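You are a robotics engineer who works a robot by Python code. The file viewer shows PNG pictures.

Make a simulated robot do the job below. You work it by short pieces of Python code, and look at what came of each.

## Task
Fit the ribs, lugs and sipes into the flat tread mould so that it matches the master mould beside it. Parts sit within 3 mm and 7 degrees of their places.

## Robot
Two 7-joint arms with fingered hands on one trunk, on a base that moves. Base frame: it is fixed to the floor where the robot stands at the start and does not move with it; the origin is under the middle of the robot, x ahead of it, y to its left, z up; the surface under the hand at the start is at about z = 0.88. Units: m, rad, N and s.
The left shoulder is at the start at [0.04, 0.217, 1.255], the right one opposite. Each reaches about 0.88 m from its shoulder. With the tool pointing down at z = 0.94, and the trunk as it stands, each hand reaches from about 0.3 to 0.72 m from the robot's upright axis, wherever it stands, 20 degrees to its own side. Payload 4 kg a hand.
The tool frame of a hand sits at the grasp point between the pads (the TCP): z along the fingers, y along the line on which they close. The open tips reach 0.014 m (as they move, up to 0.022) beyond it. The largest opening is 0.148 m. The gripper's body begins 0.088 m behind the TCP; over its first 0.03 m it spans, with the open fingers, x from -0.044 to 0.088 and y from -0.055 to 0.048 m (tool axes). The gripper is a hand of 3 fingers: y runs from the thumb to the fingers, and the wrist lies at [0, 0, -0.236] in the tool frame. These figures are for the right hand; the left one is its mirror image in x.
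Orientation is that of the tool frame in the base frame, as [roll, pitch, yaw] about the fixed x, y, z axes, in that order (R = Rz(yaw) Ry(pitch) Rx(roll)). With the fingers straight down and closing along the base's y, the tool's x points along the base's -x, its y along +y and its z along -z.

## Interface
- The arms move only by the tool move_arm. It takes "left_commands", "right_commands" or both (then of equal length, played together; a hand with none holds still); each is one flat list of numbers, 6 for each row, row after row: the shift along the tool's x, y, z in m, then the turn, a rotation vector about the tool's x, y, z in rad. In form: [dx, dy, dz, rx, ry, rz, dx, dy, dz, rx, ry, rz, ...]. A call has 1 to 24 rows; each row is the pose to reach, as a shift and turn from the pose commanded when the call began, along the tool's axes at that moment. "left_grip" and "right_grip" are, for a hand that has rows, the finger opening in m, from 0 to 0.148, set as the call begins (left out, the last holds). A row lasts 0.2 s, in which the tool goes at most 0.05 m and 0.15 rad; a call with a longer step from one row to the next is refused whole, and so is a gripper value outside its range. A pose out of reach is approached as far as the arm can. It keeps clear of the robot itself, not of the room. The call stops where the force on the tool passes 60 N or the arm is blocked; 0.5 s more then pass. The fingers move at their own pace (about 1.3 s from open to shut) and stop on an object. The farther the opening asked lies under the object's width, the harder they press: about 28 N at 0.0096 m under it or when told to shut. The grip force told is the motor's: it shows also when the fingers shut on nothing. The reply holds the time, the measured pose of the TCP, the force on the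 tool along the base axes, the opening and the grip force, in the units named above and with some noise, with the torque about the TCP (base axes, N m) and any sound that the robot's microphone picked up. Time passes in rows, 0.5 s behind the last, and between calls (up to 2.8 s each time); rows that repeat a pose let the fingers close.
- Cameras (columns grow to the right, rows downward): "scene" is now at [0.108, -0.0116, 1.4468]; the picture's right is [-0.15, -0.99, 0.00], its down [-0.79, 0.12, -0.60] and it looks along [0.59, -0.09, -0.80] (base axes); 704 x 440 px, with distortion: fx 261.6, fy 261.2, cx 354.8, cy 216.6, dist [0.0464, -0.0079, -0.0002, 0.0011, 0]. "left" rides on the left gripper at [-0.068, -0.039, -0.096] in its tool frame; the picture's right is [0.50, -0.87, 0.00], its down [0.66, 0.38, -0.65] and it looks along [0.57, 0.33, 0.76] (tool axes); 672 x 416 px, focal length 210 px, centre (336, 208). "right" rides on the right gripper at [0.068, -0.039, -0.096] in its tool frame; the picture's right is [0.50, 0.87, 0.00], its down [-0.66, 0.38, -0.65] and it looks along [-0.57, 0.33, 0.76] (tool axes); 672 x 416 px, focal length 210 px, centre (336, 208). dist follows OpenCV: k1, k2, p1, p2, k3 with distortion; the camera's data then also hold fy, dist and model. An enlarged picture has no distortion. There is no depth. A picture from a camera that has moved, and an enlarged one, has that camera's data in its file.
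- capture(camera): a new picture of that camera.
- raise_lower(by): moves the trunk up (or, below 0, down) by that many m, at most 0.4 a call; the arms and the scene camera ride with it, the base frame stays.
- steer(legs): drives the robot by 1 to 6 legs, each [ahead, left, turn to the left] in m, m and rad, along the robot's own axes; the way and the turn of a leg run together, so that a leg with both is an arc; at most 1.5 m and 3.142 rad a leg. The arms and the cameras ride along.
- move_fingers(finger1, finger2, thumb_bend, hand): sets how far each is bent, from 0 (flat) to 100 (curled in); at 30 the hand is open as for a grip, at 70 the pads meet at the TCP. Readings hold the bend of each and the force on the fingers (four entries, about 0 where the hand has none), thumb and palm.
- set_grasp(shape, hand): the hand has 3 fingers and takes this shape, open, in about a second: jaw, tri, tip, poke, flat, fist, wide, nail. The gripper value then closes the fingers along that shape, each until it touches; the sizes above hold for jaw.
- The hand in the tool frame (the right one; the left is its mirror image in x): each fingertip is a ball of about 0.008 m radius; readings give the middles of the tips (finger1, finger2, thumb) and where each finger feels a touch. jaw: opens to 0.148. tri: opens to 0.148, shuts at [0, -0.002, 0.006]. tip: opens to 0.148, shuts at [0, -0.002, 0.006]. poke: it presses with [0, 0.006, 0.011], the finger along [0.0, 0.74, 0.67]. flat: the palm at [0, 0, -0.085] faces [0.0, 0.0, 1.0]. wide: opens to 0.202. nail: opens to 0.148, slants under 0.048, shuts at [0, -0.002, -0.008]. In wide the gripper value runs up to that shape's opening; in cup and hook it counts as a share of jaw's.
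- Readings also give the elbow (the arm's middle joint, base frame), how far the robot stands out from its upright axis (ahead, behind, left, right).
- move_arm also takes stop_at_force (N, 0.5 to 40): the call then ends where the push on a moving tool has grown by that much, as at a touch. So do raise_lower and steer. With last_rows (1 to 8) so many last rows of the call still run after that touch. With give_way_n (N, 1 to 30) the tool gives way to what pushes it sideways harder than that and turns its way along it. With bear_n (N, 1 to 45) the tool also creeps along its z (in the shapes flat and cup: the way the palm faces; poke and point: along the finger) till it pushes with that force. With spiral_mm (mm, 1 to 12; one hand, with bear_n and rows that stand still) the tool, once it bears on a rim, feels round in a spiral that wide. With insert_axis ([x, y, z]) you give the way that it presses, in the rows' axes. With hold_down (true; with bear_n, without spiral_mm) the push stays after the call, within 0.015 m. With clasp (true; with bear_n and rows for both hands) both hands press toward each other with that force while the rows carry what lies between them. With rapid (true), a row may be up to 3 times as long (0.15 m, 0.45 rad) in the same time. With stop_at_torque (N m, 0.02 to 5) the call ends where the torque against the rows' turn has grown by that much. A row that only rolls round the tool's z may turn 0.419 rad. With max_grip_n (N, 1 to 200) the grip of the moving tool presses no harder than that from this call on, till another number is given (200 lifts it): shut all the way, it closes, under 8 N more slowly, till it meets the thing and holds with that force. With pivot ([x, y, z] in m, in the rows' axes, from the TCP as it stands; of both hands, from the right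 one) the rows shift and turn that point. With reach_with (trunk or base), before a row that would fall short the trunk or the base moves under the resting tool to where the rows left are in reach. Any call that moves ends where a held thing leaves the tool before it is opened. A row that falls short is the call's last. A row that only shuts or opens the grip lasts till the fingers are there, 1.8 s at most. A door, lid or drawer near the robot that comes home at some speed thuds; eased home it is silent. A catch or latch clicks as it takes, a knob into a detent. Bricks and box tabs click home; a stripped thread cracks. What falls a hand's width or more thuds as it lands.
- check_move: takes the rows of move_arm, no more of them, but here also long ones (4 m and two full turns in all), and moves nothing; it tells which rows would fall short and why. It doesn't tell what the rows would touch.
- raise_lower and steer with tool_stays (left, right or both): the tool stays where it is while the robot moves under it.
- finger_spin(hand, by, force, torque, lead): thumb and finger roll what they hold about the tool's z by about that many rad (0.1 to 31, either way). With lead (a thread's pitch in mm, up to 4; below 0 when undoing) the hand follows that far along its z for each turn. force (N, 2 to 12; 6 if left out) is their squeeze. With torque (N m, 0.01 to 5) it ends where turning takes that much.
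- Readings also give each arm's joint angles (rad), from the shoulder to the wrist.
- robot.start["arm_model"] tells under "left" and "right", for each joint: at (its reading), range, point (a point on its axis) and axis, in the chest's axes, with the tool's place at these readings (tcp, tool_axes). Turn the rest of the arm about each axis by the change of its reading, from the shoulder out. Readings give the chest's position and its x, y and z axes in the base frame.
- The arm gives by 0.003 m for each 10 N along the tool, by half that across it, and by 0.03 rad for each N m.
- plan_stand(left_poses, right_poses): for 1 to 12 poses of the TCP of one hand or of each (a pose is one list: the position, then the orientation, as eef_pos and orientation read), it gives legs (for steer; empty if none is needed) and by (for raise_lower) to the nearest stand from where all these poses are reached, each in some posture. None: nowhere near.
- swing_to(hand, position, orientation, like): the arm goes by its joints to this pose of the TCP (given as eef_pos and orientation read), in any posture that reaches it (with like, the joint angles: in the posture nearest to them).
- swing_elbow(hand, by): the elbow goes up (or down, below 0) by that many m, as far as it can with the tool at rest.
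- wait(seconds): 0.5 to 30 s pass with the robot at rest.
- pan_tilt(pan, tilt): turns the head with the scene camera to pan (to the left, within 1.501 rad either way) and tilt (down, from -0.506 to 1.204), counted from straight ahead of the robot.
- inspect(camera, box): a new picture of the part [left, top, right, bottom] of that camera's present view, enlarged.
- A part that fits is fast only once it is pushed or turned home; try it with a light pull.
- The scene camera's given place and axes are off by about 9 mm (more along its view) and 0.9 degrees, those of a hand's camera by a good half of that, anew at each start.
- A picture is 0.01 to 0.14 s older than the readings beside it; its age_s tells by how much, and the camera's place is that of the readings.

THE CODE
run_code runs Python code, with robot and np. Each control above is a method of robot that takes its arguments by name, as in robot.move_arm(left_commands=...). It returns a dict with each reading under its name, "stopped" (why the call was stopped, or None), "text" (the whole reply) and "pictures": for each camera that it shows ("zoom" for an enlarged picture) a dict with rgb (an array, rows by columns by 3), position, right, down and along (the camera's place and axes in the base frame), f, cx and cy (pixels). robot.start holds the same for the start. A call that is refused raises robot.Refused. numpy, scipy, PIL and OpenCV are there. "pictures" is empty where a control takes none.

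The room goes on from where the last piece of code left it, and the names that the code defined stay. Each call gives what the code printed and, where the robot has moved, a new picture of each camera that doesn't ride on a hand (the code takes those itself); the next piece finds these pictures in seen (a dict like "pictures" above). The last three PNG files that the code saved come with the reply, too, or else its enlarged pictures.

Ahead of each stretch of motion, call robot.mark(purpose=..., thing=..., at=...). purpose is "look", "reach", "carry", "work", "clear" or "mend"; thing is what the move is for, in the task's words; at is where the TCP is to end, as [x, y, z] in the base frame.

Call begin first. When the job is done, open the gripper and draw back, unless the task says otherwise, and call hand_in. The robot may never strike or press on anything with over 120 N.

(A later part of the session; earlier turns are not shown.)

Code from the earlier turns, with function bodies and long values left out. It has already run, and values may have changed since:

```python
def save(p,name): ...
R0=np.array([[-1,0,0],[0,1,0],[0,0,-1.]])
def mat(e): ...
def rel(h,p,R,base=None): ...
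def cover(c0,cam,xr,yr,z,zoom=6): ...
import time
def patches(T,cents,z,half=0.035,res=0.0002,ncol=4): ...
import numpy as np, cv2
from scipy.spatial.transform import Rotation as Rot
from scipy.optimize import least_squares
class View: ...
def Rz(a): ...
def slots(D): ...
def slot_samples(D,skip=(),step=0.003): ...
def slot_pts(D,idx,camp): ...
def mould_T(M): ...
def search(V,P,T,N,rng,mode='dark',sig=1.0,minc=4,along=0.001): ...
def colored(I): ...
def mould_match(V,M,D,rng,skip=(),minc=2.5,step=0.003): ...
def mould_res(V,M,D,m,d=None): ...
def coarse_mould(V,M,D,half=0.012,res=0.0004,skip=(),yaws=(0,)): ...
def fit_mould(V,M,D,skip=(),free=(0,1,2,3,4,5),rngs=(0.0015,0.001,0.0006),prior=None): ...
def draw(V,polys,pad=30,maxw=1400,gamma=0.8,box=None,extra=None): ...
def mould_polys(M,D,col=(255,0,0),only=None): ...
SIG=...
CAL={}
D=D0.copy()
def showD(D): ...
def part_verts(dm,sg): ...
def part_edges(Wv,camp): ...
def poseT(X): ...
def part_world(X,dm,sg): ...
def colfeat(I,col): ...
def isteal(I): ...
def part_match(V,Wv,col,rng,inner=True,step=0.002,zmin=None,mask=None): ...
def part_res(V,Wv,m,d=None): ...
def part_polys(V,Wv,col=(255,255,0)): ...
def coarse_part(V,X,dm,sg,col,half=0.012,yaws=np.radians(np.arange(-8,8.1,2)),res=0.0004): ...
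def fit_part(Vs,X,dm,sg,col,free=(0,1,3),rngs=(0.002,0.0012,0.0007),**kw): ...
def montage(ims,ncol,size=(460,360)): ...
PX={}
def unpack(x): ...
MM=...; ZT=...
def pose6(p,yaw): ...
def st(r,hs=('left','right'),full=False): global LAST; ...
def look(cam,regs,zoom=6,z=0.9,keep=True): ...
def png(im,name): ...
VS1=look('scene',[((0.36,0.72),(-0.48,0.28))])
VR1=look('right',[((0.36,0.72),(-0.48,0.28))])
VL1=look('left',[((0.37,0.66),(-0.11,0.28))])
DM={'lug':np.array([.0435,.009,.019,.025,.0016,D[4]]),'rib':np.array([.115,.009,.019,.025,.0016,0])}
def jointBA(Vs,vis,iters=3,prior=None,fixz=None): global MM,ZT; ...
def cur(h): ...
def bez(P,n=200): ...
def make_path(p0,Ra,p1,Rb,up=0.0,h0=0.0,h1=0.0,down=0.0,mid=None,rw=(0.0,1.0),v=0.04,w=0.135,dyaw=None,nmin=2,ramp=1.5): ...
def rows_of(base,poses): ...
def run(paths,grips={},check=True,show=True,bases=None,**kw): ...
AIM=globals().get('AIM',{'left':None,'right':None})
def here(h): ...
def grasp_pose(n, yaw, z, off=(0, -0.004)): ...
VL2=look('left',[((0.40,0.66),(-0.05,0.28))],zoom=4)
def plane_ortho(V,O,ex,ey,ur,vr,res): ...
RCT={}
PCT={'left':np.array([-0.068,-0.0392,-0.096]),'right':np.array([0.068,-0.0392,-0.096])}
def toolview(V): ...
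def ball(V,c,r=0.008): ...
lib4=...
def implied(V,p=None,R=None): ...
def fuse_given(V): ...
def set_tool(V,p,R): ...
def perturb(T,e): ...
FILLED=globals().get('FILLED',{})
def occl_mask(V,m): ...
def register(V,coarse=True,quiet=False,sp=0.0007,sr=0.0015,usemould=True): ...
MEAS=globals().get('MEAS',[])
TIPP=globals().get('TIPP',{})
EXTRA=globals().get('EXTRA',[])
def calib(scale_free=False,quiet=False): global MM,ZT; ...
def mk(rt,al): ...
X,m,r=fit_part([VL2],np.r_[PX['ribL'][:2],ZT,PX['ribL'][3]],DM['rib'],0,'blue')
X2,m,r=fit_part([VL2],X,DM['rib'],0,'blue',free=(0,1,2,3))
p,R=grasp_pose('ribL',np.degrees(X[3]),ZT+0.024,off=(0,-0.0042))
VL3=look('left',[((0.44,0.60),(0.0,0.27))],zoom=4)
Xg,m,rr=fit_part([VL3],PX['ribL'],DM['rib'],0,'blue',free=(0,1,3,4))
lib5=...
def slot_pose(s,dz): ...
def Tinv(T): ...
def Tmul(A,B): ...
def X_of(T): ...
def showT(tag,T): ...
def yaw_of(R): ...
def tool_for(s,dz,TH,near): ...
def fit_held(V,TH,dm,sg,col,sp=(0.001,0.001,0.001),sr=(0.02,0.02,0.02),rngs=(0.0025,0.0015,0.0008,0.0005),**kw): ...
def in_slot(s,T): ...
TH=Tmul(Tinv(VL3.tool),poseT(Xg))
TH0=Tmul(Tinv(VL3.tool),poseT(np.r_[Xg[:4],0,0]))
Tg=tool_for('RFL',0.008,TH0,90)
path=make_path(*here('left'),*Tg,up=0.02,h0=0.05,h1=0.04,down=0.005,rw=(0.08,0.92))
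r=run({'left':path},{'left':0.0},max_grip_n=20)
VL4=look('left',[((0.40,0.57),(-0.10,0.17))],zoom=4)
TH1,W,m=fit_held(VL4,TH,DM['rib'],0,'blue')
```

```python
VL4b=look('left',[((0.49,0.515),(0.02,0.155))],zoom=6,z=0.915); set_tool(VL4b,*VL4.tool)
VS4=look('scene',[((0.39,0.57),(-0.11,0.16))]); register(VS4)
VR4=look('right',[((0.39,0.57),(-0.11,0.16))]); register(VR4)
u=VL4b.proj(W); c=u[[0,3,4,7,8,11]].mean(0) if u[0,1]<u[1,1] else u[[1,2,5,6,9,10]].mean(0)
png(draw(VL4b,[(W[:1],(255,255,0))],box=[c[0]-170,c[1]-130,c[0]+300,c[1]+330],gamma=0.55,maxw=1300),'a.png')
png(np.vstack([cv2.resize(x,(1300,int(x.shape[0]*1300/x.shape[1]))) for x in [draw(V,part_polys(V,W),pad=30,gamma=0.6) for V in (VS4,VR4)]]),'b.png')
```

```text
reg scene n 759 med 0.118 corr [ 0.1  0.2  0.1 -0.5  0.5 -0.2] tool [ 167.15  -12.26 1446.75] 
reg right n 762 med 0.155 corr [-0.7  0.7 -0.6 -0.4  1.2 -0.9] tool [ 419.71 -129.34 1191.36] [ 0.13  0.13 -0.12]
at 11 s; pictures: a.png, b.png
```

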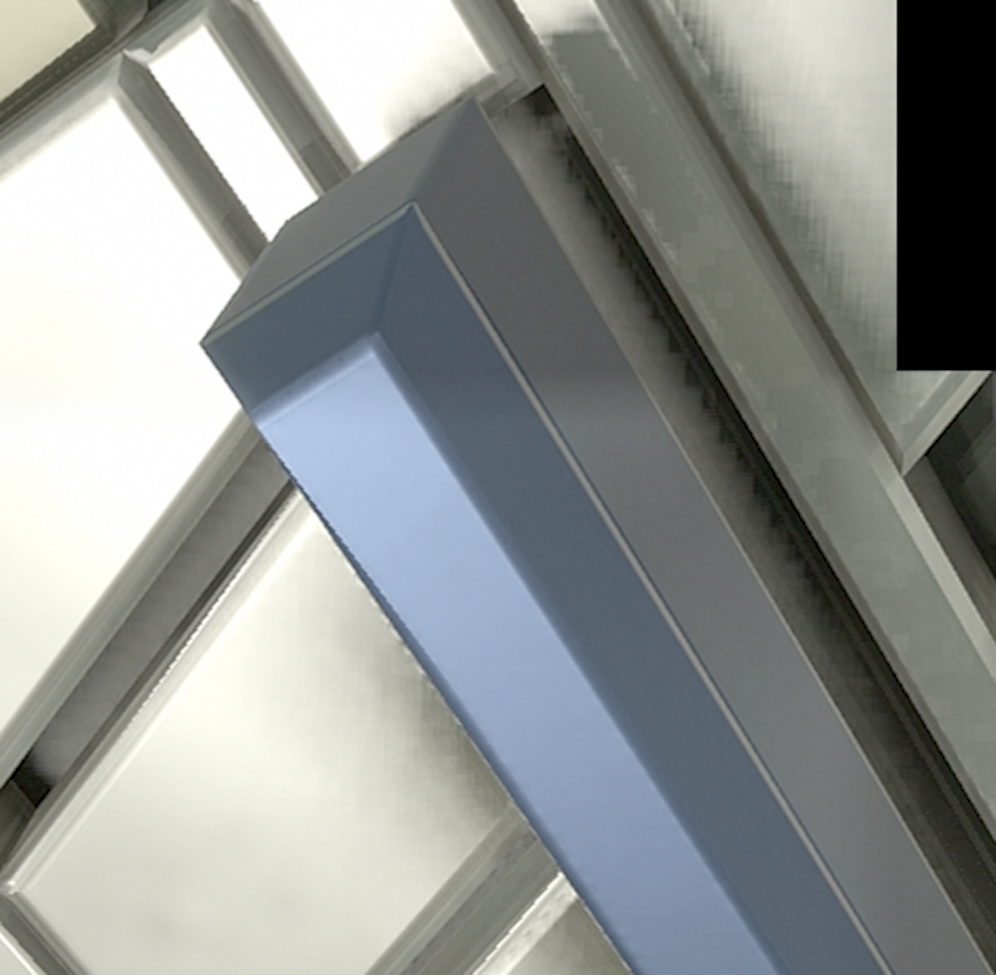

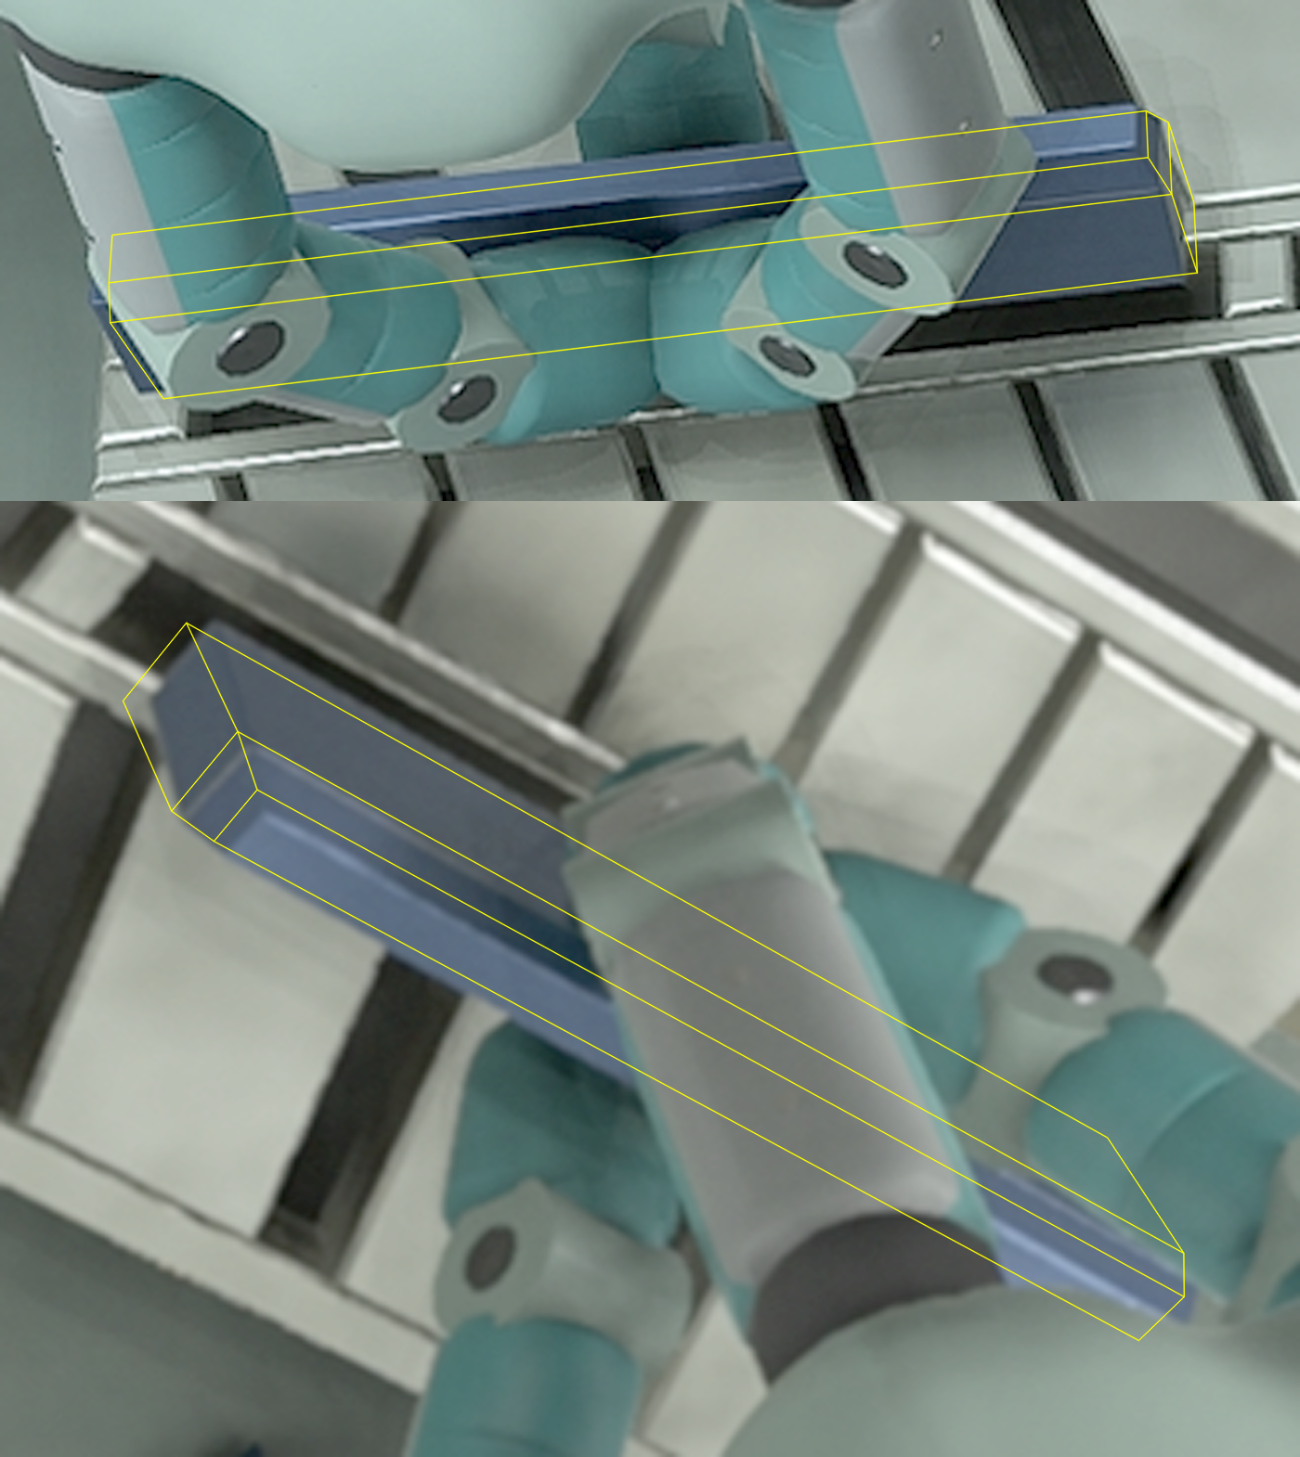

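```python
lib6=r'''
class Feat:
    def __init__(s,V,Wv,col,marg=0.008):
        s.V=V; u=V.proj(Wv); p,R=V.pose(); s.sc=V.f/((Wv.mean(0)-p)@R[:,2]); pad=marg*s.sc*1.5
        s.lo=np.clip(u.min(0)-pad,0,np.array(V.im.shape[1::-1])-8).astype(int); hi=np.maximum(np.minimum(u.max(0)+pad,V.im.shape[1::-1]).astype(int),s.lo+8)
        s.k=min(1.,6000/s.sc)
        I=V.im[s.lo[1]:hi[1],s.lo[0]:hi[0]].astype(np.float32); ok=V.ok[s.lo[1]:hi[1],s.lo[0]:hi[0]].astype(np.float32)
        if s.k<1: I=cv2.resize(I,None,fx=s.k,fy=s.k,interpolation=cv2.INTER_AREA); ok=cv2.resize(ok,None,fx=s.k,fy=s.k)
        s.pm=s.sc*s.k; Ib=cv2.GaussianBlur(I,(0,0),1.2); s.L=np.log(I+20)*60
        t=cv2.morphologyEx(isteal(Ib).astype(np.uint8),cv2.MORPH_OPEN,np.ones((3,3)))|(ok<0.99); kk=int(0.0005*s.pm)*2+3
        s.w=1-cv2.dilate(t.astype(np.uint8),np.ones((kk,kk))).astype(np.float32)
        red=(Ib[...,0]>1.6*Ib[...,1])&(Ib[...,0]>50)
        s.c=np.where(red,1,np.clip((colfeat(Ib,col)-(6 if col=='blue' else 14))/14,0,1)).astype(np.float32)*s.w if col in('blue','gold') else None
        s.cache={}
    def G(s,blur):
        if blur not in s.cache:
            L=cv2.GaussianBlur(s.L,(0,0),1.0); gx=cv2.Sobel(L,cv2.CV_32F,1,0)/8; gy=cv2.Sobel(L,cv2.CV_32F,0,1)/8
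            J=np.stack([(gx*gx).mean(-1),(gx*gy).mean(-1),(gy*gy).mean(-1)],-1); tr=J[...,0]+J[...,2]+1e-6
            loc=cv2.GaussianBlur(np.sqrt(tr),(0,0),3.0); J=J/tr[...,None]*(np.sqrt(tr)/(loc*1.2+1.0)*s.w)[...,None]
            s.cache[blur]=cv2.GaussianBlur(J,(0,0),max(blur*s.pm,0.5))
        return s.cache[blur]
    def px(s,P): return ((s.V.proj(P)-s.lo+.5)*s.k-.5).astype(np.float32)
def _rm(im,u): return cv2.remap(im,u[...,0],u[...,1],cv2.INTER_LINEAR,borderMode=cv2.BORDER_CONSTANT)
def solid_samples(Pv,T0,camp,step=0.002,zmin=None):
    Wv=Pv@T0[1].T+T0[0]; A=[];Tt=[];wt=[];sil=[]
    for a,b,nv,mv in part_edges(Wv,camp):
        if nv==2 and mv<0.06: continue
        L=np.linalg.norm(Pv[a]-Pv[b]); m=max(3,int(min(L,0.012)/step*2+max(L-0.012,0)/step/1.5))
        for t in (np.arange(m)+.5)/m:
            q=Pv[a]*(1-t)+Pv[b]*t
            if zmin is not None and q[2]<zmin: continue
            A.append(q); Tt.append((Pv[b]-Pv[a])/L); sil.append(nv==1); wt.append(1.0 if nv==1 else 0.7)
    return np.array(A),np.array(Tt),np.array(wt),np.array(sil)
def cem(Fs,samps,T0,sig,c=np.array([0,0,0.018]),n=1500,seed=0,blurs=(.0006,.0006,.0004,.0004,.0003,.0002,.0002,.0001,.0001,.0001),wprior=1.0,vw=None):
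    rs=np.random.RandomState(seed); sig=np.array(sig,float); mu=np.zeros(6); C=np.diag(sig**2)
    def score(E,blur):
        Rr=T0[1]@Rot.from_rotvec(E[:,3:]).as_matrix(); pp=T0[0]+(c+E[:,:3])@T0[1].T-Rr@c; S=0
        for k,(F,(A,Tt,wt,sil)) in enumerate(zip(Fs,samps)):
            P=np.einsum('nij,mj->nmi',Rr,A)+pp[:,None]; u=F.px(P)
            P0=A@T0[1].T+T0[0]; u0=F.px(P0); t=F.px(P0+Tt@T0[1].T*1e-3)-u0; t/=np.linalg.norm(t,axis=1,keepdims=True)+1e-9; nn=np.stack([-t[:,1],t[:,0]],1)
            nn*=np.sign(((u0.mean(0)-u0)*nn).sum(1))[:,None]
            J=_rm(F.G(blur),u); g=J[...,0]*(nn[:,0]**2-0.5*t[:,0]**2)+2*J[...,1]*(nn[:,0]*nn[:,1]-0.5*t[:,0]*t[:,1])+J[...,2]*(nn[:,1]**2-0.5*t[:,1]**2)
            v=(g*wt).sum(1)
            if F.c is not None and sil.any():
                o=(nn[sil]*max(2.0,max(blur*1.5,0.0004)*F.pm)).astype(np.float32); v=v+0.5*(_rm(F.c,u[:,sil]+o)-_rm(F.c,u[:,sil]-o)).sum(1)
            S=S+v*(vw[k] if vw else 1)
        return S-wprior*0.5*((E/np.maximum(sig,1e-9))**2).sum(1)
    for i,b in enumerate(blurs):
        E=rs.multivariate_normal(mu,C,n*(3 if i==0 else 1)); S=score(E,b); o=np.argsort(-S)[:n//25]
        mu=E[o].mean(0); C=np.cov(E[o].T)*1.3+np.diag((sig*0.01)**2)
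    return mu,score(mu[None],blurs[-1])[0]
def apply_e(T0,e,c=np.array([0,0,0.018])):
    R=T0[1]@Rot.from_rotvec(e[3:]).as_matrix(); return T0[0]+T0[1]@(c+e[:3])-R@c,R
def fit_solid(Vs,T0,dm,sg,col,sig=(.0015,.001,.001,.06,.03,.02),seeds=3,zmin=None,vw=None,quiet=False):
    Pv=part_verts(dm,sg); Fs=[Feat(V,Pv@T0[1].T+T0[0],col) for V in Vs]; res=[]
    sm=[solid_samples(Pv,T0,V.pose()[0],zmin=zmin) for V in Vs]
    for k in range(seeds): res.append(cem(Fs,sm,T0,sig,seed=k,vw=vw))
    res.sort(key=lambda r:-r[1]); T1=apply_e(T0,res[0][0])
    sm=[solid_samples(Pv,T1,V.pose()[0],step=0.0013,zmin=zmin) for V in Vs]
    e,sc=cem(Fs,sm,T1,np.array(sig)*0.15,blurs=(.0002,.0001,.0001,.0001,.0001),wprior=0.3,vw=vw); T=apply_e(T1,e)
    if not quiet:
        for e,s in res: print('  try %.1f'%s,np.round(e[:3]*1e3,2),np.round(np.degrees(e[3:]),2))
    return T,Pv@T[1].T+T[0]
'''
open('vlib6.py','w').write(lib6); exec(lib6)
t0=time.time()
T0=Tmul(VL4.tool,TH)
Ta,Wa=fit_solid([VL4b],T0,DM['rib'],0,'blue'); in_slot('RFL',Ta); print(time.time()-t0)
Tb,Wb=fit_solid([VL4b,VS4,VR4],T0,DM['rib'],0,'blue'); in_slot('RFL',Tb); print(time.time()-t0)
png(draw(VL4b,part_polys(VL4b,Wb),pad=60,gamma=0.6),'a.png')
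png(np.vstack([cv2.resize(x,(1100,int(x.shape[0]*1100/x.shape[1]))) for x in [draw(V,part_polys(V,Wb),pad=30,gamma=0.6) for V in (VS4,VR4)]]),'b.png')
```

```text
try 195.2 [1.14 0.32 0.71] [ 2.31  1.   -1.06]
  try 195.2 [1.14 0.31 0.73] [ 2.31  0.99 -1.06]
  try 195.2 [1.14 0.32 0.73] [ 2.31  0.99 -1.06]
against slot RFL along/across/up mm [2.67 0.92 9.59] roll/pitch/yaw [ 1.43  1.21 -0.79]
10.36714243888855
  try 491.5 [0.96 0.29 0.79] [ 2.55  0.56 -1.17]
  try 491.4 [0.96 0.29 0.79] [ 2.55  0.55 -1.17]
  try 491.4 [0.96 0.29 0.79] [ 2.56  0.55 -1.17]
against slot RFL along/across/up mm [2.69 0.96 9.67] roll/pitch/yaw [ 1.65  0.6  -0.94]
36.43198919296265
at 11 s; pictures: a.png, b.png
```

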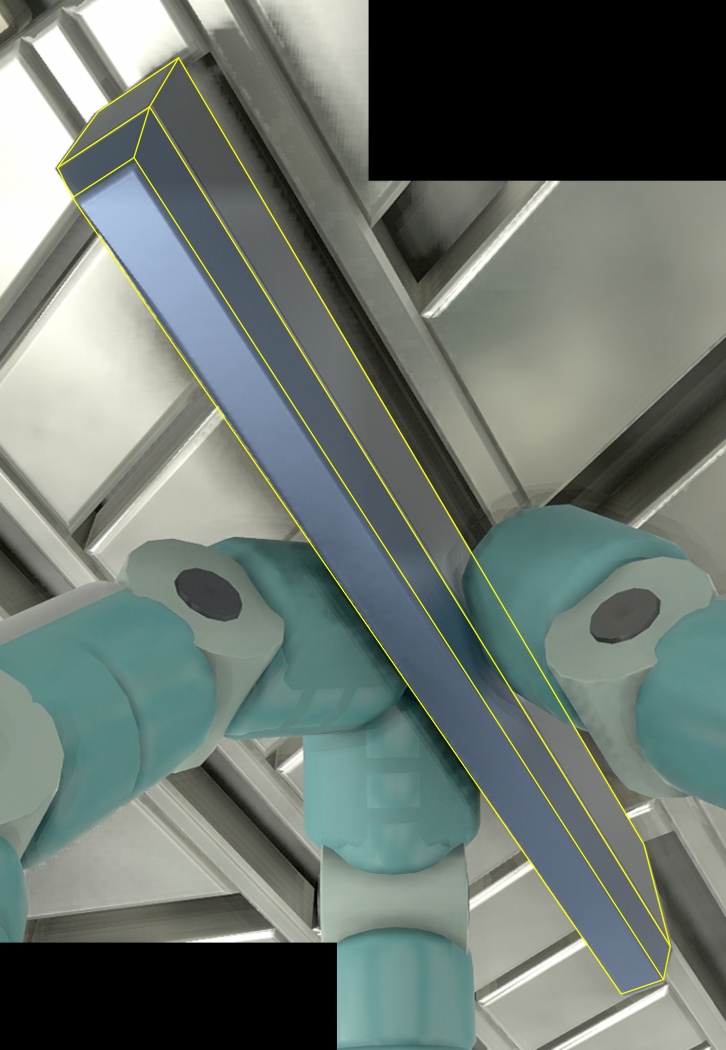

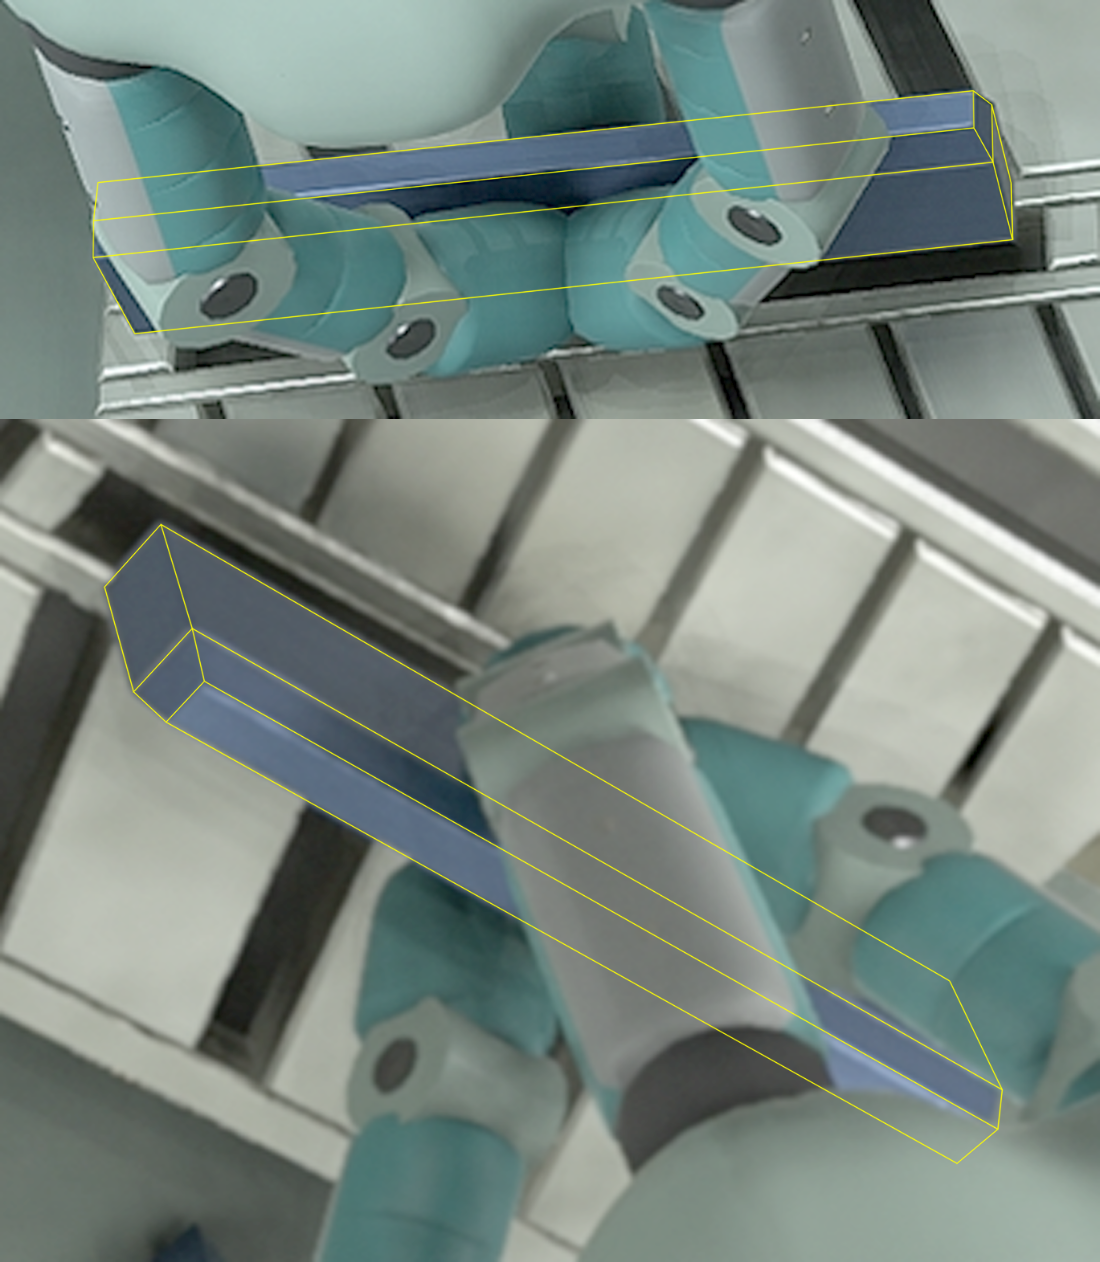

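```python
MEAS+= [VL4.meas,VS4.meas,VR4.meas]
def insert_path(h,V,s,Tp,zend,step=0.0025,zalign=0.003):
    TH=Tmul(Tinv(V.tool),Tp); near=yaw_of(V.tool[1]); p0,Ra=V.tool
    z0=(slot_pose(s,0)[1].T@(Tp[0]-slot_pose(s,0)[0]))[2]
    A=tool_for(s,min(zalign,z0),TH,near); d=A[0]-p0; n=max(2,int(np.ceil(np.linalg.norm(d)/0.004)))
    rv=Rot.from_matrix(A[1]@Ra.T).as_rotvec(); path=[]
    for k in range(1,n+1):
        u=k/n; ul=1-(1-u)**2
        path.append((p0+d*np.array([ul,ul,u]),Rot.from_rotvec(rv*ul).as_matrix()@Ra))
    za=min(zalign,z0); m=int(np.ceil((za-zend)/step))
    for z in np.linspace(za,zend,m+1)[1:]: path.append(tool_for(s,z,TH,near))
    AIM[h]=V.tool; return path,TH
path,TH=insert_path('left',VL4,'RFL',Tb,-0.0105); print(len(path),path[-1][0]); showT('TH',TH)
robot.mark(purpose='carry',thing='plain rib',at=list(path[-1][0]))
r=run({'left':path},stop_at_force=8)
VL5=look('left',[((0.42,0.57),(-0.02,0.17))],zoom=4); FILLED['RFL']='ribL'; register(VL5)
Tc,Wc=fit_solid([VL5],Tmul(VL5.tool,TH),DM['rib'],0,'blue',seeds=2,zmin=0.011); in_slot('RFL',Tc)
png(draw(VL5,part_polys(VL5,Wc),pad=100,gamma=0.6,maxw=1100),'a.png')
```

```text
8 [0.49827993 0.0822965  0.91027084]
TH [-1.23 -4.32 23.02] rot [ 1.74  0.22 -0.88]
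t 13.1 stopped: stopped in row 8 (left hand): the force on the tool changed by as much as was asked; the commanded pose now lies on the row's line, as far along as the tool got
left [499.   79.9 915.7] rpy [-1.64  0.29 90.1 ] F [-1.1, 0.1, -0.6] T [-0.03, 0.01, 0.01] w 0.0114 g 20.0
  tips [[-0.0067, 0.0047, 0.0034], [0.0038, 0.0047, 0.0044], [-0.0007, -0.0146, 0.0052]] bend [71.0, 71.0, 65.0] ff [0.0, 0.0, 0.0, 0.0, 22.4, 0.0] q [1.215, 0.457, -1.436, 1.923, -2.583, 2.021, 0.756]
  | left joints allow a turn about the tool's z of: [4.189, -2.443]
  | stopped in row 8 (left hand): the force on the tool changed by as much as was asked; the commanded pose now lies on the row's line, as far along as the tool got
reg left n 423 med 0.122 corr [-1.   3.2 -0.6  1.7 -0.7 -0.4] tool [497.84  82.45 915.15] [-1.58  0.14 90.05]
  try 125.1 [ 0.25  0.36 -1.01] [-1.6   5.33  0.49]
  try 124.3 [ 0.29  0.26 -0.72] [-1.97  4.93  0.42]
against slot RFL along/across/up mm [-1.47  0.4  -6.73] roll/pitch/yaw [-1.45  6.04  0.7 ]
at 13 s; pictures: scene, a.png
```

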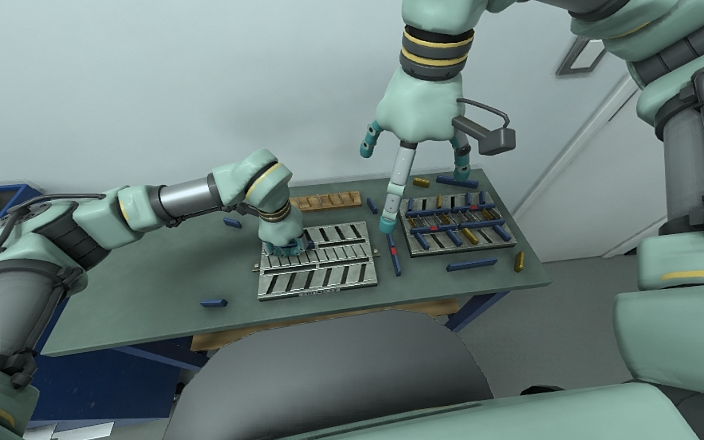

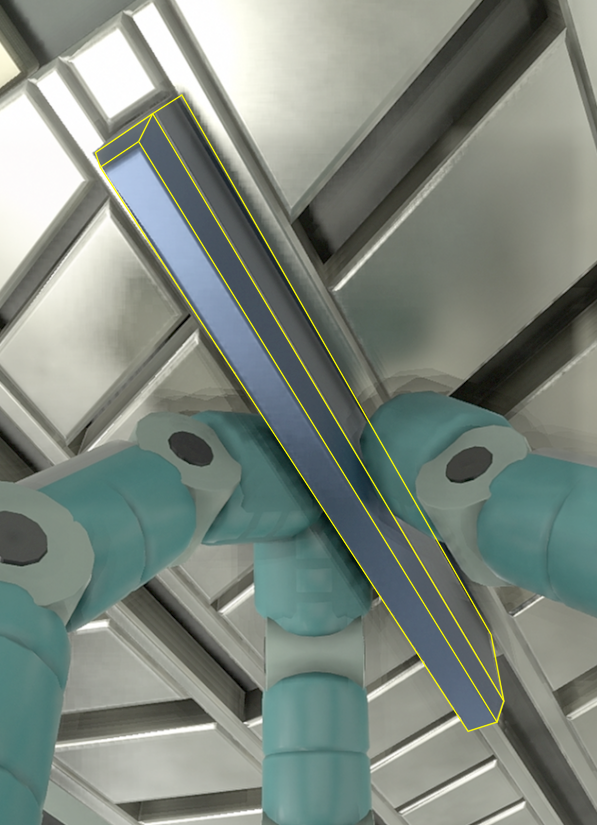

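```python
VS5=look('scene',[((0.39,0.57),(-0.11,0.16))]); register(VS5)
VR5=look('right',[((0.39,0.57),(-0.11,0.16))]); register(VR5)
Tc,Wc=fit_solid([VL5,VS5,VR5],Tc,DM['rib'],0,'blue',seeds=1,zmin=0.008,sig=(.001,.001,.001,.03,.02,.01)); in_slot('RFL',Tc)
p,R=slot_pose('RFL',0); print(np.round((Wc[:4]-p)@R*1e3,2))
png(np.vstack([cv2.resize(x,(1200,int(x.shape[0]*1200/x.shape[1]))) for x in [draw(V,[(w[None],(255,255,0)) for w in Wc]+[(w[None],(255,0,0)) for w in mould_polys(MM,D,only=['RFL'])[0][0]],pad=30,gamma=0.6) for V in (VS5,VR5)]]),'b.png')
print(LAST['text'])
```

```text
reg scene n 724 med 0.121 corr [ 0.1  0.1  0.2 -0.5  0.3 -0.2] tool [ 167.37  -12.52 1446.67] 
reg right n 733 med 0.145 corr [-0.2  0.9 -0.1  0.4  0.7 -0.8] tool [ 420.38 -129.48 1190.8 ] [ 0.13  0.18 -0.13]
  try 298.4 [-0.03 -0.44  1.5 ] [ 0.26 -1.8  -0.4 ]
against slot RFL along/across/up mm [-0.67  0.06 -5.09] roll/pitch/yaw [-1.17  3.97  0.29]
[[-58.01  -4.68  -1.01]
 [ 56.71  -4.19  -8.98]
 [ 56.66   4.81  -9.16]
 [-58.06   4.31  -1.19]]
t: 13.1
left_eef_pos: [0.499, 0.0799, 0.9157]
left_orientation: [-3.113, -0.005, -1.569]
left_wrist_force: [-1.1, 0.1, -0.6]
left_wrist_torque: [-0.03, 0.01, 0.01]
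left_width: 0.0114
left_grip_force: 20.0
left_shape: jaw
left_bend: [71.0, 71.0, 65.0]
left_finger forces: [0.0, 0.0, 0.0, 0.0, 22.4, 0.0]
left_fingertips: [[-0.0067, 0.0047, 0.0034], [0.0038, 0.0047, 0.0044], [-0.0007, -0.0146, 0.0052]]
left_touch: [-, -, [-0.0001, -0.0101, 0.0059]]
left_joint angles: [1.215, 0.457, -1.436, 1.923, -2.583, 2.021, 0.756]
left_elbow: [0.4175, 0.3539, 1.1405]
right_eef_pos: [0.4208, -0.13, 1.1907]
right_orientation: [3.139, -0.003, 3.141]
right_wrist_force: [-0.2, -0.3, -0.3]
right_wrist_torque: [-0.02, 0.03, -0.05]
right_width: 0.148
right_grip_force: 0.1
right_shape: jaw
right_bend: [30.0, 30.0, 30.0]
right_finger forces: [0.0, 0.1, 0.0, 0.1, 0.0, 0.0]
right_fingertips: [[0.0717, 0.041, 0.0063], [-0.0707, 0.0411, 0.0058], [-0.0005, -0.0822, 0.006]]
right_joint angles: [1.843, 0.595, -1.271, 2.138, -1.958, 2.285, 2.374]
right_elbow: [0.404, -0.396, 1.3475]
left joints allow a turn about the tool's z of: [4.189, -2.443]
trunk travel left (down, up): [-0.425, 0.081]
robot x, y, heading: [0.0589, -0.0008, -0.001]
stands out: [0.5, 0.276, 0.414, 0.468]
chest position: [0.064, -0.001, 1.254]
chest axes: [[1.0, 0.0002, -0.0048], [-0.0002, 1.0, 0.0001], [0.0048, -0.0001, 1.0]]
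head pan, tilt: [-0.15, 0.922]
stopped in row 8 (left hand): the force on the tool changed by as much as was asked; the commanded pose now lies on the row's line, as far along as the tool got
at 13 s; pictures: b.png
```

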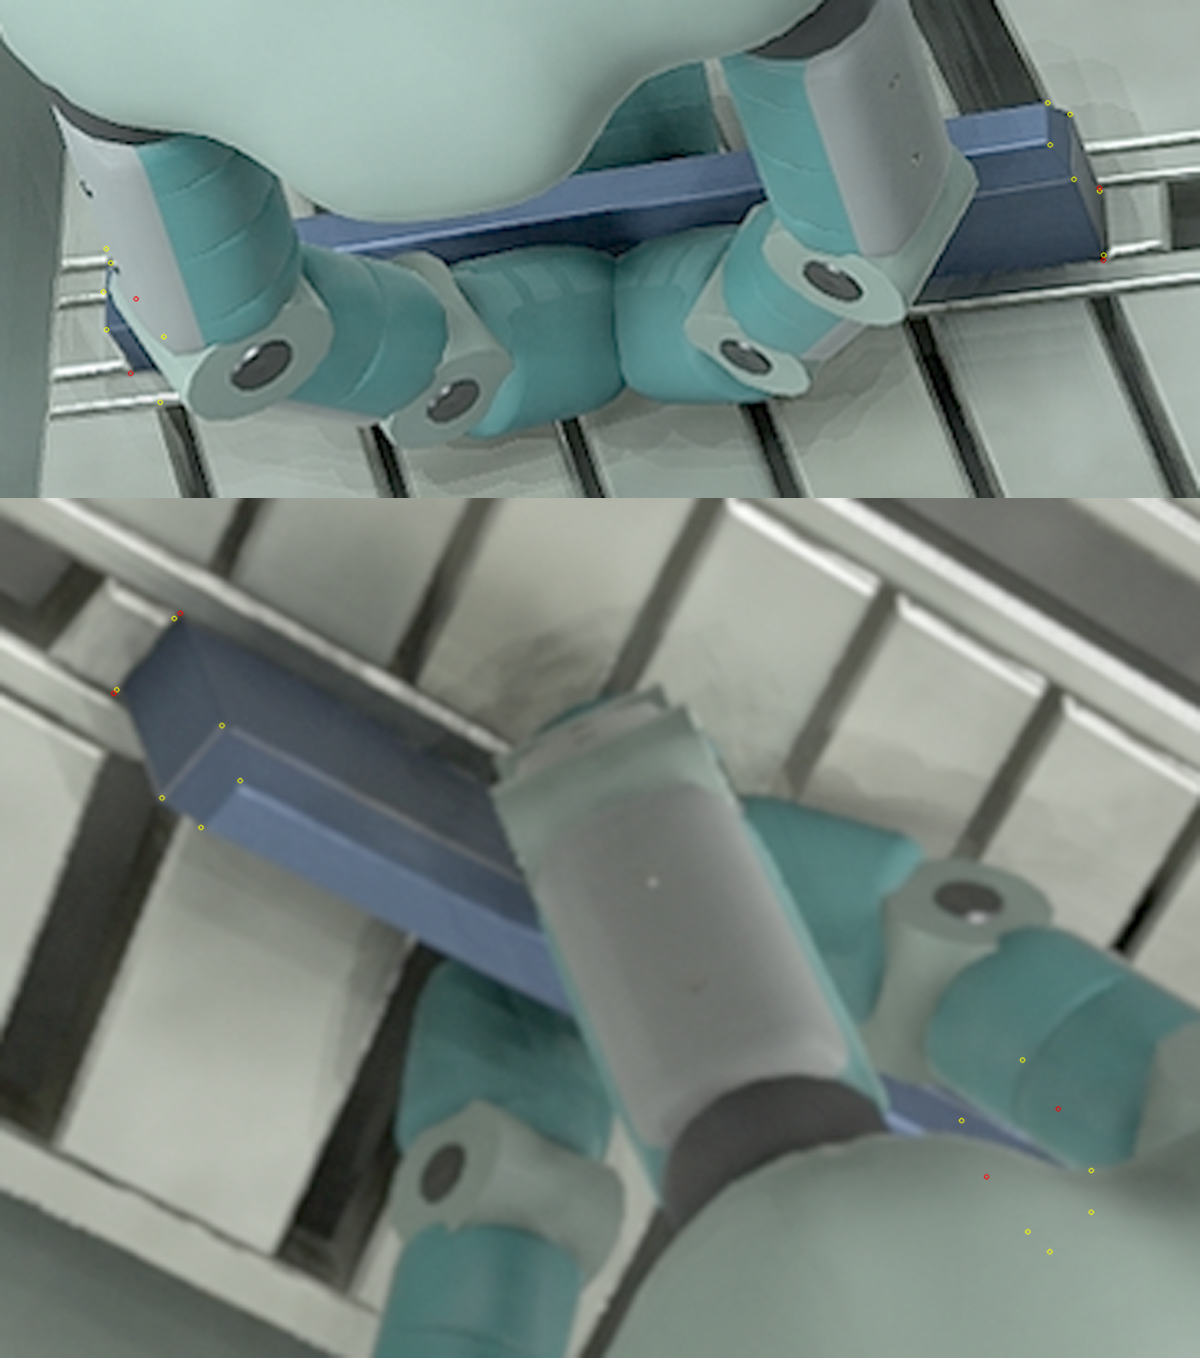

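```python
p0,Ra=VL5.tool; AIM['left']=VL5.tool; ax=slot_pose('RFL',0)[1][:,0]; Zv=np.array([0,0,1.])
path=[(p0+ax*a*1e-3-Zv*z*1e-3,Ra) for a,z in ((0.7,0.3),(0.8,1.5),(0.4,3),(0,4.3),(-0.3,5.3))]
robot.mark(purpose='work',thing='plain rib',at=list(path[-1][0]))
r=run({'left':path},stop_at_force=15)
VL6=look('left',[((0.42,0.57),(-0.02,0.17))],zoom=4); register(VL6)
VS6=look('scene',[((0.39,0.57),(-0.11,0.16))]); register(VS6)
Td,Wd=fit_solid([VL6,VS6],slot_pose('RFL',-0.008),DM['rib'],0,'blue',seeds=1,zmin=0.009,sig=(.001,.001,.002,.03,.03,.01)); in_slot('RFL',Td)
png(draw(VL6,part_polys(VL6,Wd),pad=100,gamma=0.6,maxw=1100),'a.png')
```

```text
t 14.3 stopped: None
left [498.9  79.8 915.3] rpy [-1.87  0.11 90.27] F [0.0, 3.9, 10.4] T [0.03, -0.07, 0.07] w 0.0115 g 20.0
  tips [[-0.0067, 0.0047, 0.0034], [0.0024, 0.0049, 0.0042], [-0.0007, -0.0146, 0.0052]] bend [71.0, 72.0, 65.0] ff [0.0, 0.1, 0.0, 0.0, 28.7, 0.0] q [1.213, 0.457, -1.436, 1.922, -2.587, 2.016, 0.757]
  | left joints allow a turn about the tool's z of: [4.189, -2.443]
reg left n 424 med 0.128 corr [-1.   2.9 -0.5  0.5 -0.8 -1. ] tool [497.82  82.4  914.86] [-1.89  0.17 90.15]
reg scene n 721 med 0.122 corr [-0.1  0.1  0.2 -0.5  0.4 -0.1] tool [ 165.54  -11.97 1447.03] 
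  try 220.1 [0.61 0.49 2.81] [-1.16  4.17  0.24]
against slot RFL along/across/up mm [-0.62 -0.04 -5.13] roll/pitch/yaw [-1.58  4.1   0.31]
at 14 s; pictures: scene, a.png
```

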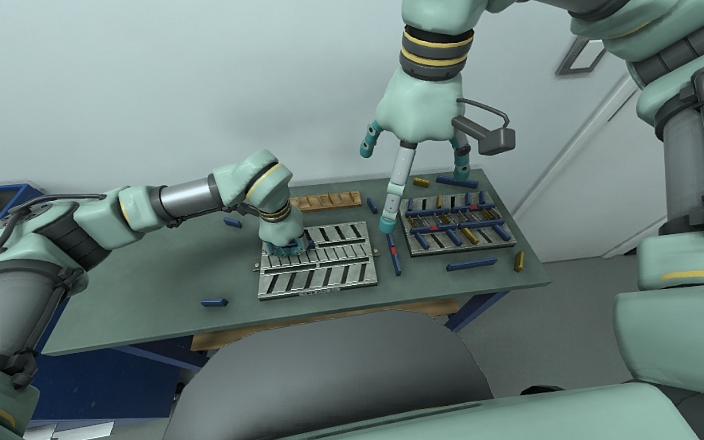

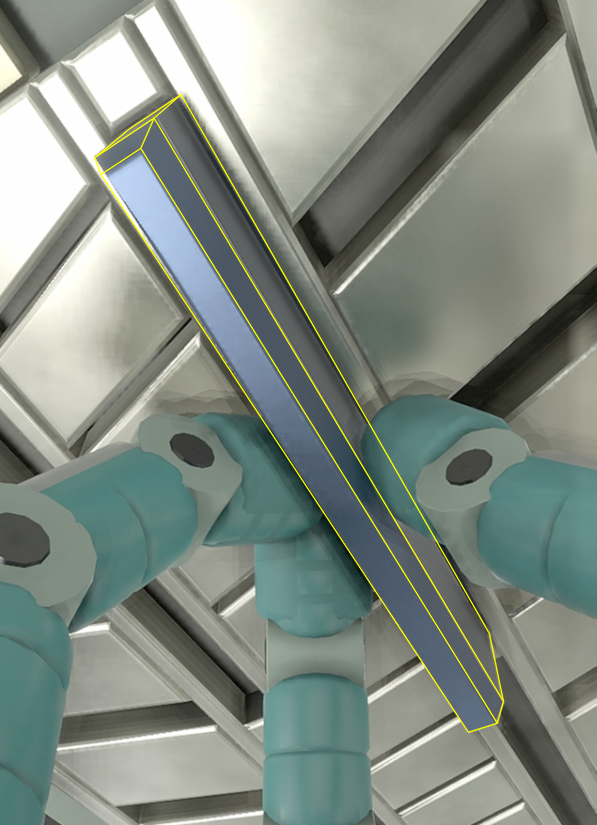

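```python
path=[(p0+ax*a*1e-3-Zv*z*1e-3,Ra) for a,z in ((1.0,1.0),(2.2,1.0),(2.4,2.0),(1.8,3.5),(0.6,5.0),(0,5.8))]
robot.mark(purpose='mend',thing='plain rib',at=list(path[-1][0]))
r=run({'left':path},stop_at_force=20)
VL6=look('left',[((0.42,0.57),(-0.02,0.17))],zoom=4); register(VL6)
VS6=look('scene',[((0.39,0.57),(-0.11,0.16))]); register(VS6)
Td,Wd=fit_solid([VL6,VS6],slot_pose('RFL',-0.008),DM['rib'],0,'blue',seeds=1,zmin=0.009,sig=(.001,.001,.002,.03,.03,.01)); in_slot('RFL',Td)
png(draw(VL6,part_polys(VL6,Wd),pad=100,gamma=0.6,maxw=1100),'a.png')
```

```text
t 15.8 stopped: None
left [499.   80.2 915.2] rpy [-1.81  0.11 90.27] F [-0.1, 2.5, 10.7] T [0.0, -0.05, 0.04] w 0.0116 g 20.0
  tips [[-0.0067, 0.0047, 0.0034], [0.0024, 0.0049, 0.0042], [-0.0007, -0.0146, 0.0052]] bend [71.0, 72.0, 65.0] ff [0.0, 0.0, 0.0, 0.1, 30.2, 0.1] q [1.213, 0.457, -1.436, 1.92, -2.585, 2.014, 0.757]
  | left joints allow a turn about the tool's z of: [4.189, -2.443]
reg left n 426 med 0.124 corr [-1.1  2.9 -0.5  0.4 -0.9 -1.2] tool [497.83  82.74 914.71] [-1.84  0.17 90.13]
reg scene n 725 med 0.122 corr [ 0.   0.1  0.2 -0.4  0.3 -0. ] tool [ 165.44  -12.1  1446.99] 
  try 221.4 [0.85 0.59 2.47] [-1.94  3.8   0.24]
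against slot RFL along/across/up mm [-0.28 -0.16 -5.36] roll/pitch/yaw [-2.18  3.72  0.26]
at 16 s; pictures: scene, a.png
```

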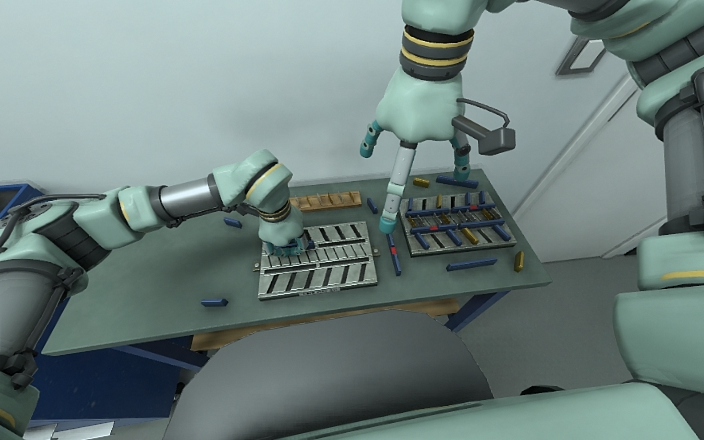

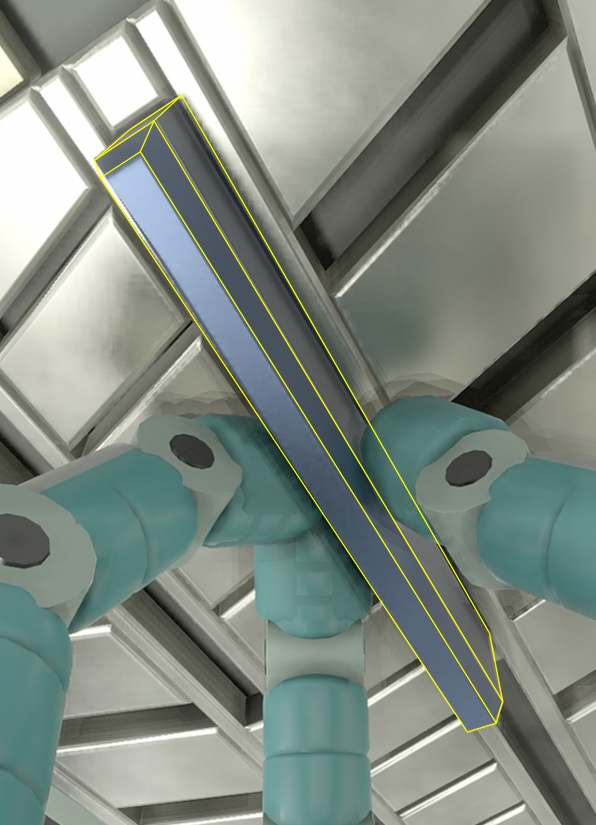

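```python
VR6=look('right',[((0.39,0.57),(-0.11,0.16))]); register(VR6)
VL6b=look('left',[((0.49,0.515),(0.02,0.155))],zoom=6,z=0.905); set_tool(VL6b,*VL6.tool)
Td,Wd=fit_solid([VL6b,VS6,VR6],Td,DM['rib'],0,'blue',seeds=1,zmin=0.005,sig=(.0005,.0005,.001,.02,.01,.01)); in_slot('RFL',Td)
p,R=slot_pose('RFL',0); print(np.round((Wd[:4]-p)@R*1e3,2))
def crop(V,P,half,gamma=0.55,polys=(),size=480):
    u=V.proj(P); pc,Rc=V.pose(); h=half*V.f/((P-pc)@Rc[:,2])
    return cv2.resize(draw(V,list(polys) or [(P[None]+1,(0,0,0))],box=[u[0]-h,u[1]-h,u[0]+h,u[1]+h],gamma=gamma,maxw=int(size/0.75)),(size,size))
eR=p+R@np.array([-0.057,0,0.004]); eL=p+R@np.array([0.057,0,0.002])
png(np.vstack([np.hstack([crop(V,e,0.013) for V in (VL6b,VS6,VR6)]) for e in (eR,eL)]),'a.png')
```

```text
reg right n 736 med 0.144 corr [-0.2  0.3  0.7  0.6  0.4 -0.8] tool [ 418.96 -128.97 1191.31] [ 0.13  0.07 -0.1 ]
  try 305.2 [-0.19  0.08 -0.06] [ 0.72 -0.02 -0.18]
against slot RFL along/across/up mm [-0.51  0.18 -5.44] roll/pitch/yaw [-1.47  3.75  0.12]
[[-57.88  -4.39  -1.56]
 [ 56.88  -4.24  -9.09]
 [ 56.85   4.75  -9.32]
 [-57.9    4.6   -1.79]]
at 16 s; pictures: a.png
```

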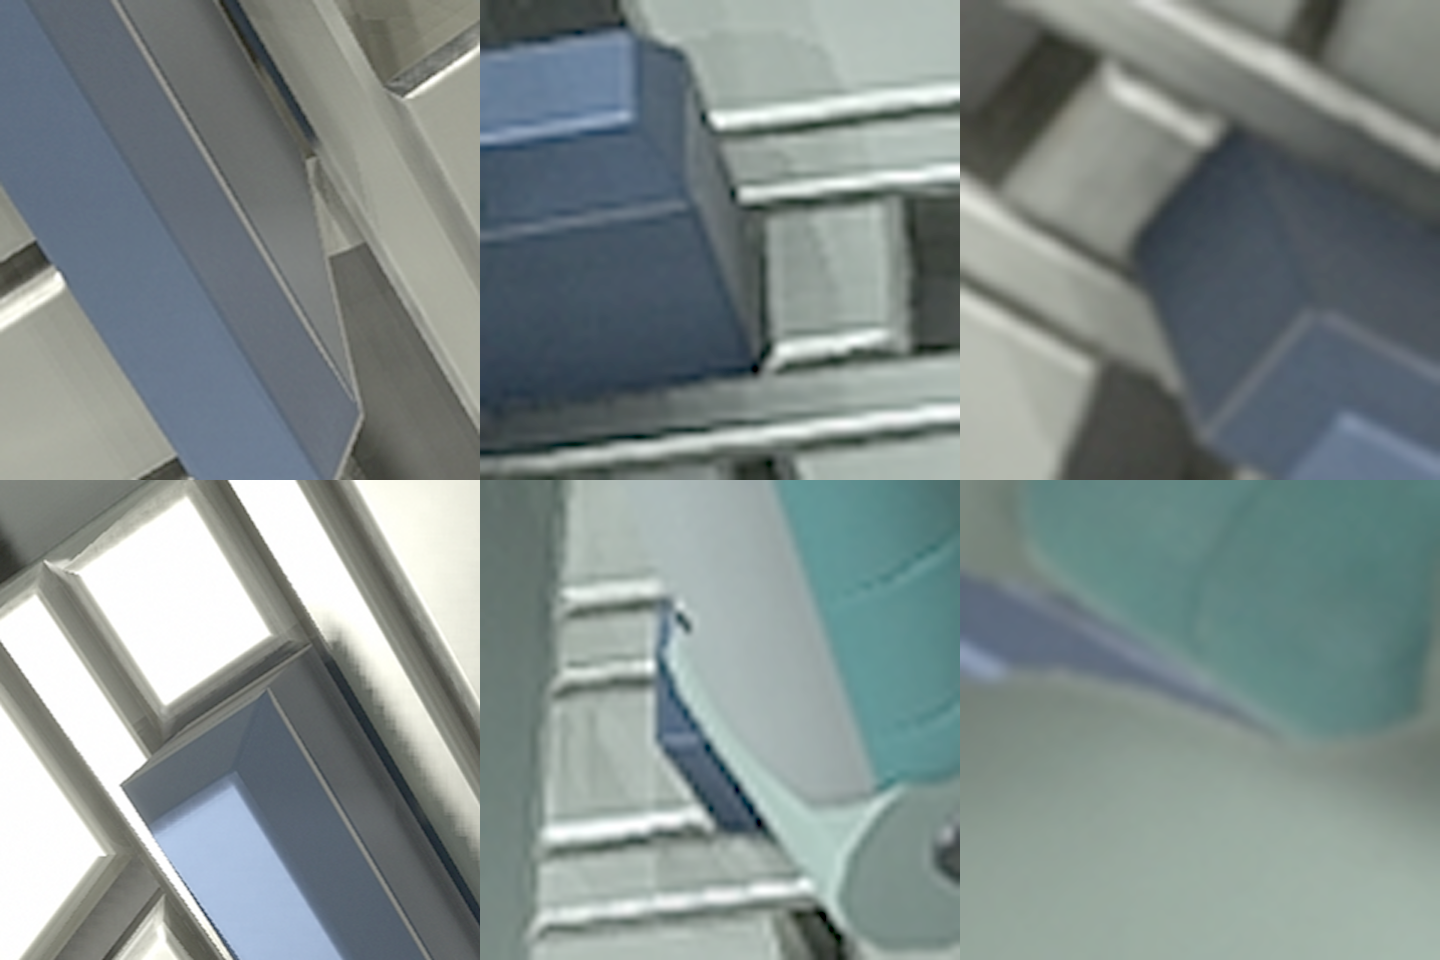

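```python
def tool_at(s,TH,near,along=0,across=0,z=0,pitch=0,roll=0,yaw=0):
    p,R=slot_pose(s,0); q=p+R@np.array([along,across,z])*1e-3; Rp=R@Rot.from_rotvec(np.radians([roll,pitch,yaw])).as_matrix()
    c=[Tmul((q,Rp@Rz(a)),Tinv(TH)) for a in (0,np.pi)]
    return min(c,key=lambda T:abs((yaw_of(T[1])-near+180)%360-180))
TH=Tmul(Tinv(VL6.tool),Td); showT('TH',TH)
seq=[(-0.3,-3.8,2.6,-1),(0,-2.0,1.0,0),(1.4,-2.0,0.9,0),(1.4,-3.5,0.5,0),(1.0,-5.5,0,0),(0.5,-8,0,0),(0,-10.5,0,0)]
path=[tool_at('RFL',TH,90,along=a,z=z,pitch=pt,roll=ro) for a,z,pt,ro in seq]
print(AIM['left'][0],[np.round(p[0]*1e3,1) for p in path])
robot.mark(purpose='mend',thing='plain rib',at=list(path[-1][0]))
r=run({'left':path},stop_at_force=15)
VL7=look('left',[((0.42,0.57),(-0.02,0.17))],zoom=4); register(VL7)
VS7=look('scene',[((0.39,0.57),(-0.11,0.16))]); register(VS7)
Te,We=fit_solid([VL7,VS7],slot_pose('RFL',-0.008),DM['rib'],0,'blue',seeds=1,zmin=0.009,sig=(.001,.001,.002,.03,.03,.01)); in_slot('RFL',Te)
png(draw(VL7,part_polys(VL7,We),pad=100,gamma=0.6,maxw=1100),'a.png')
```

```text
TH [-0.4  -4.56 22.41] rot [ 0.4   3.61 -0.88]
[0.49783771 0.08245052 0.90935261] [array([498.2,  82.5, 916.4]), array([498.6,  82.2, 918.2]), array([498.6,  83.5, 918.2]), array([498.6,  83.4, 916.7]), array([498.6,  82.8, 914.7]), array([498.6,  82.3, 912.2]), array([498.6,  81.8, 909.7])]
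t 17.6 stopped: None
left [499.7  78.4 915.8] rpy [-0.78 -3.55 89.99] F [0.0, 2.2, 9.7] T [0.03, -0.16, -0.01] w 0.0119 g 19.8
  tips [[-0.0067, 0.0047, 0.0034], [0.0042, 0.0049, 0.0039], [-0.0007, -0.0146, 0.0052]] bend [71.0, 71.0, 65.0] ff [0.0, 0.0, 0.1, 0.1, 32.9, 0.0] q [1.285, 0.417, -1.525, 1.878, -2.536, 2.012, 0.782]
  | left joints allow a turn about the tool's z of: [4.189, -2.443]
reg left n 454 med 0.111 corr [-1.4  3.4 -0.7  1.7 -0.6 -0.2] tool [498.75  81.67 915.27] [-0.79 -3.66 89.98]
reg scene n 719 med 0.123 corr [ 0.   0.1  0.2 -0.5  0.2 -0.2] tool [ 165.44  -12.65 1446.87] 
  try 235.9 [-0.2   0.1   3.15] [ 0.93 -1.07 -0.22]
against slot RFL along/across/up mm [ 0.13  0.45 -4.84] roll/pitch/yaw [ 1.04 -1.08 -0.23]
at 18 s; pictures: scene, a.png
```

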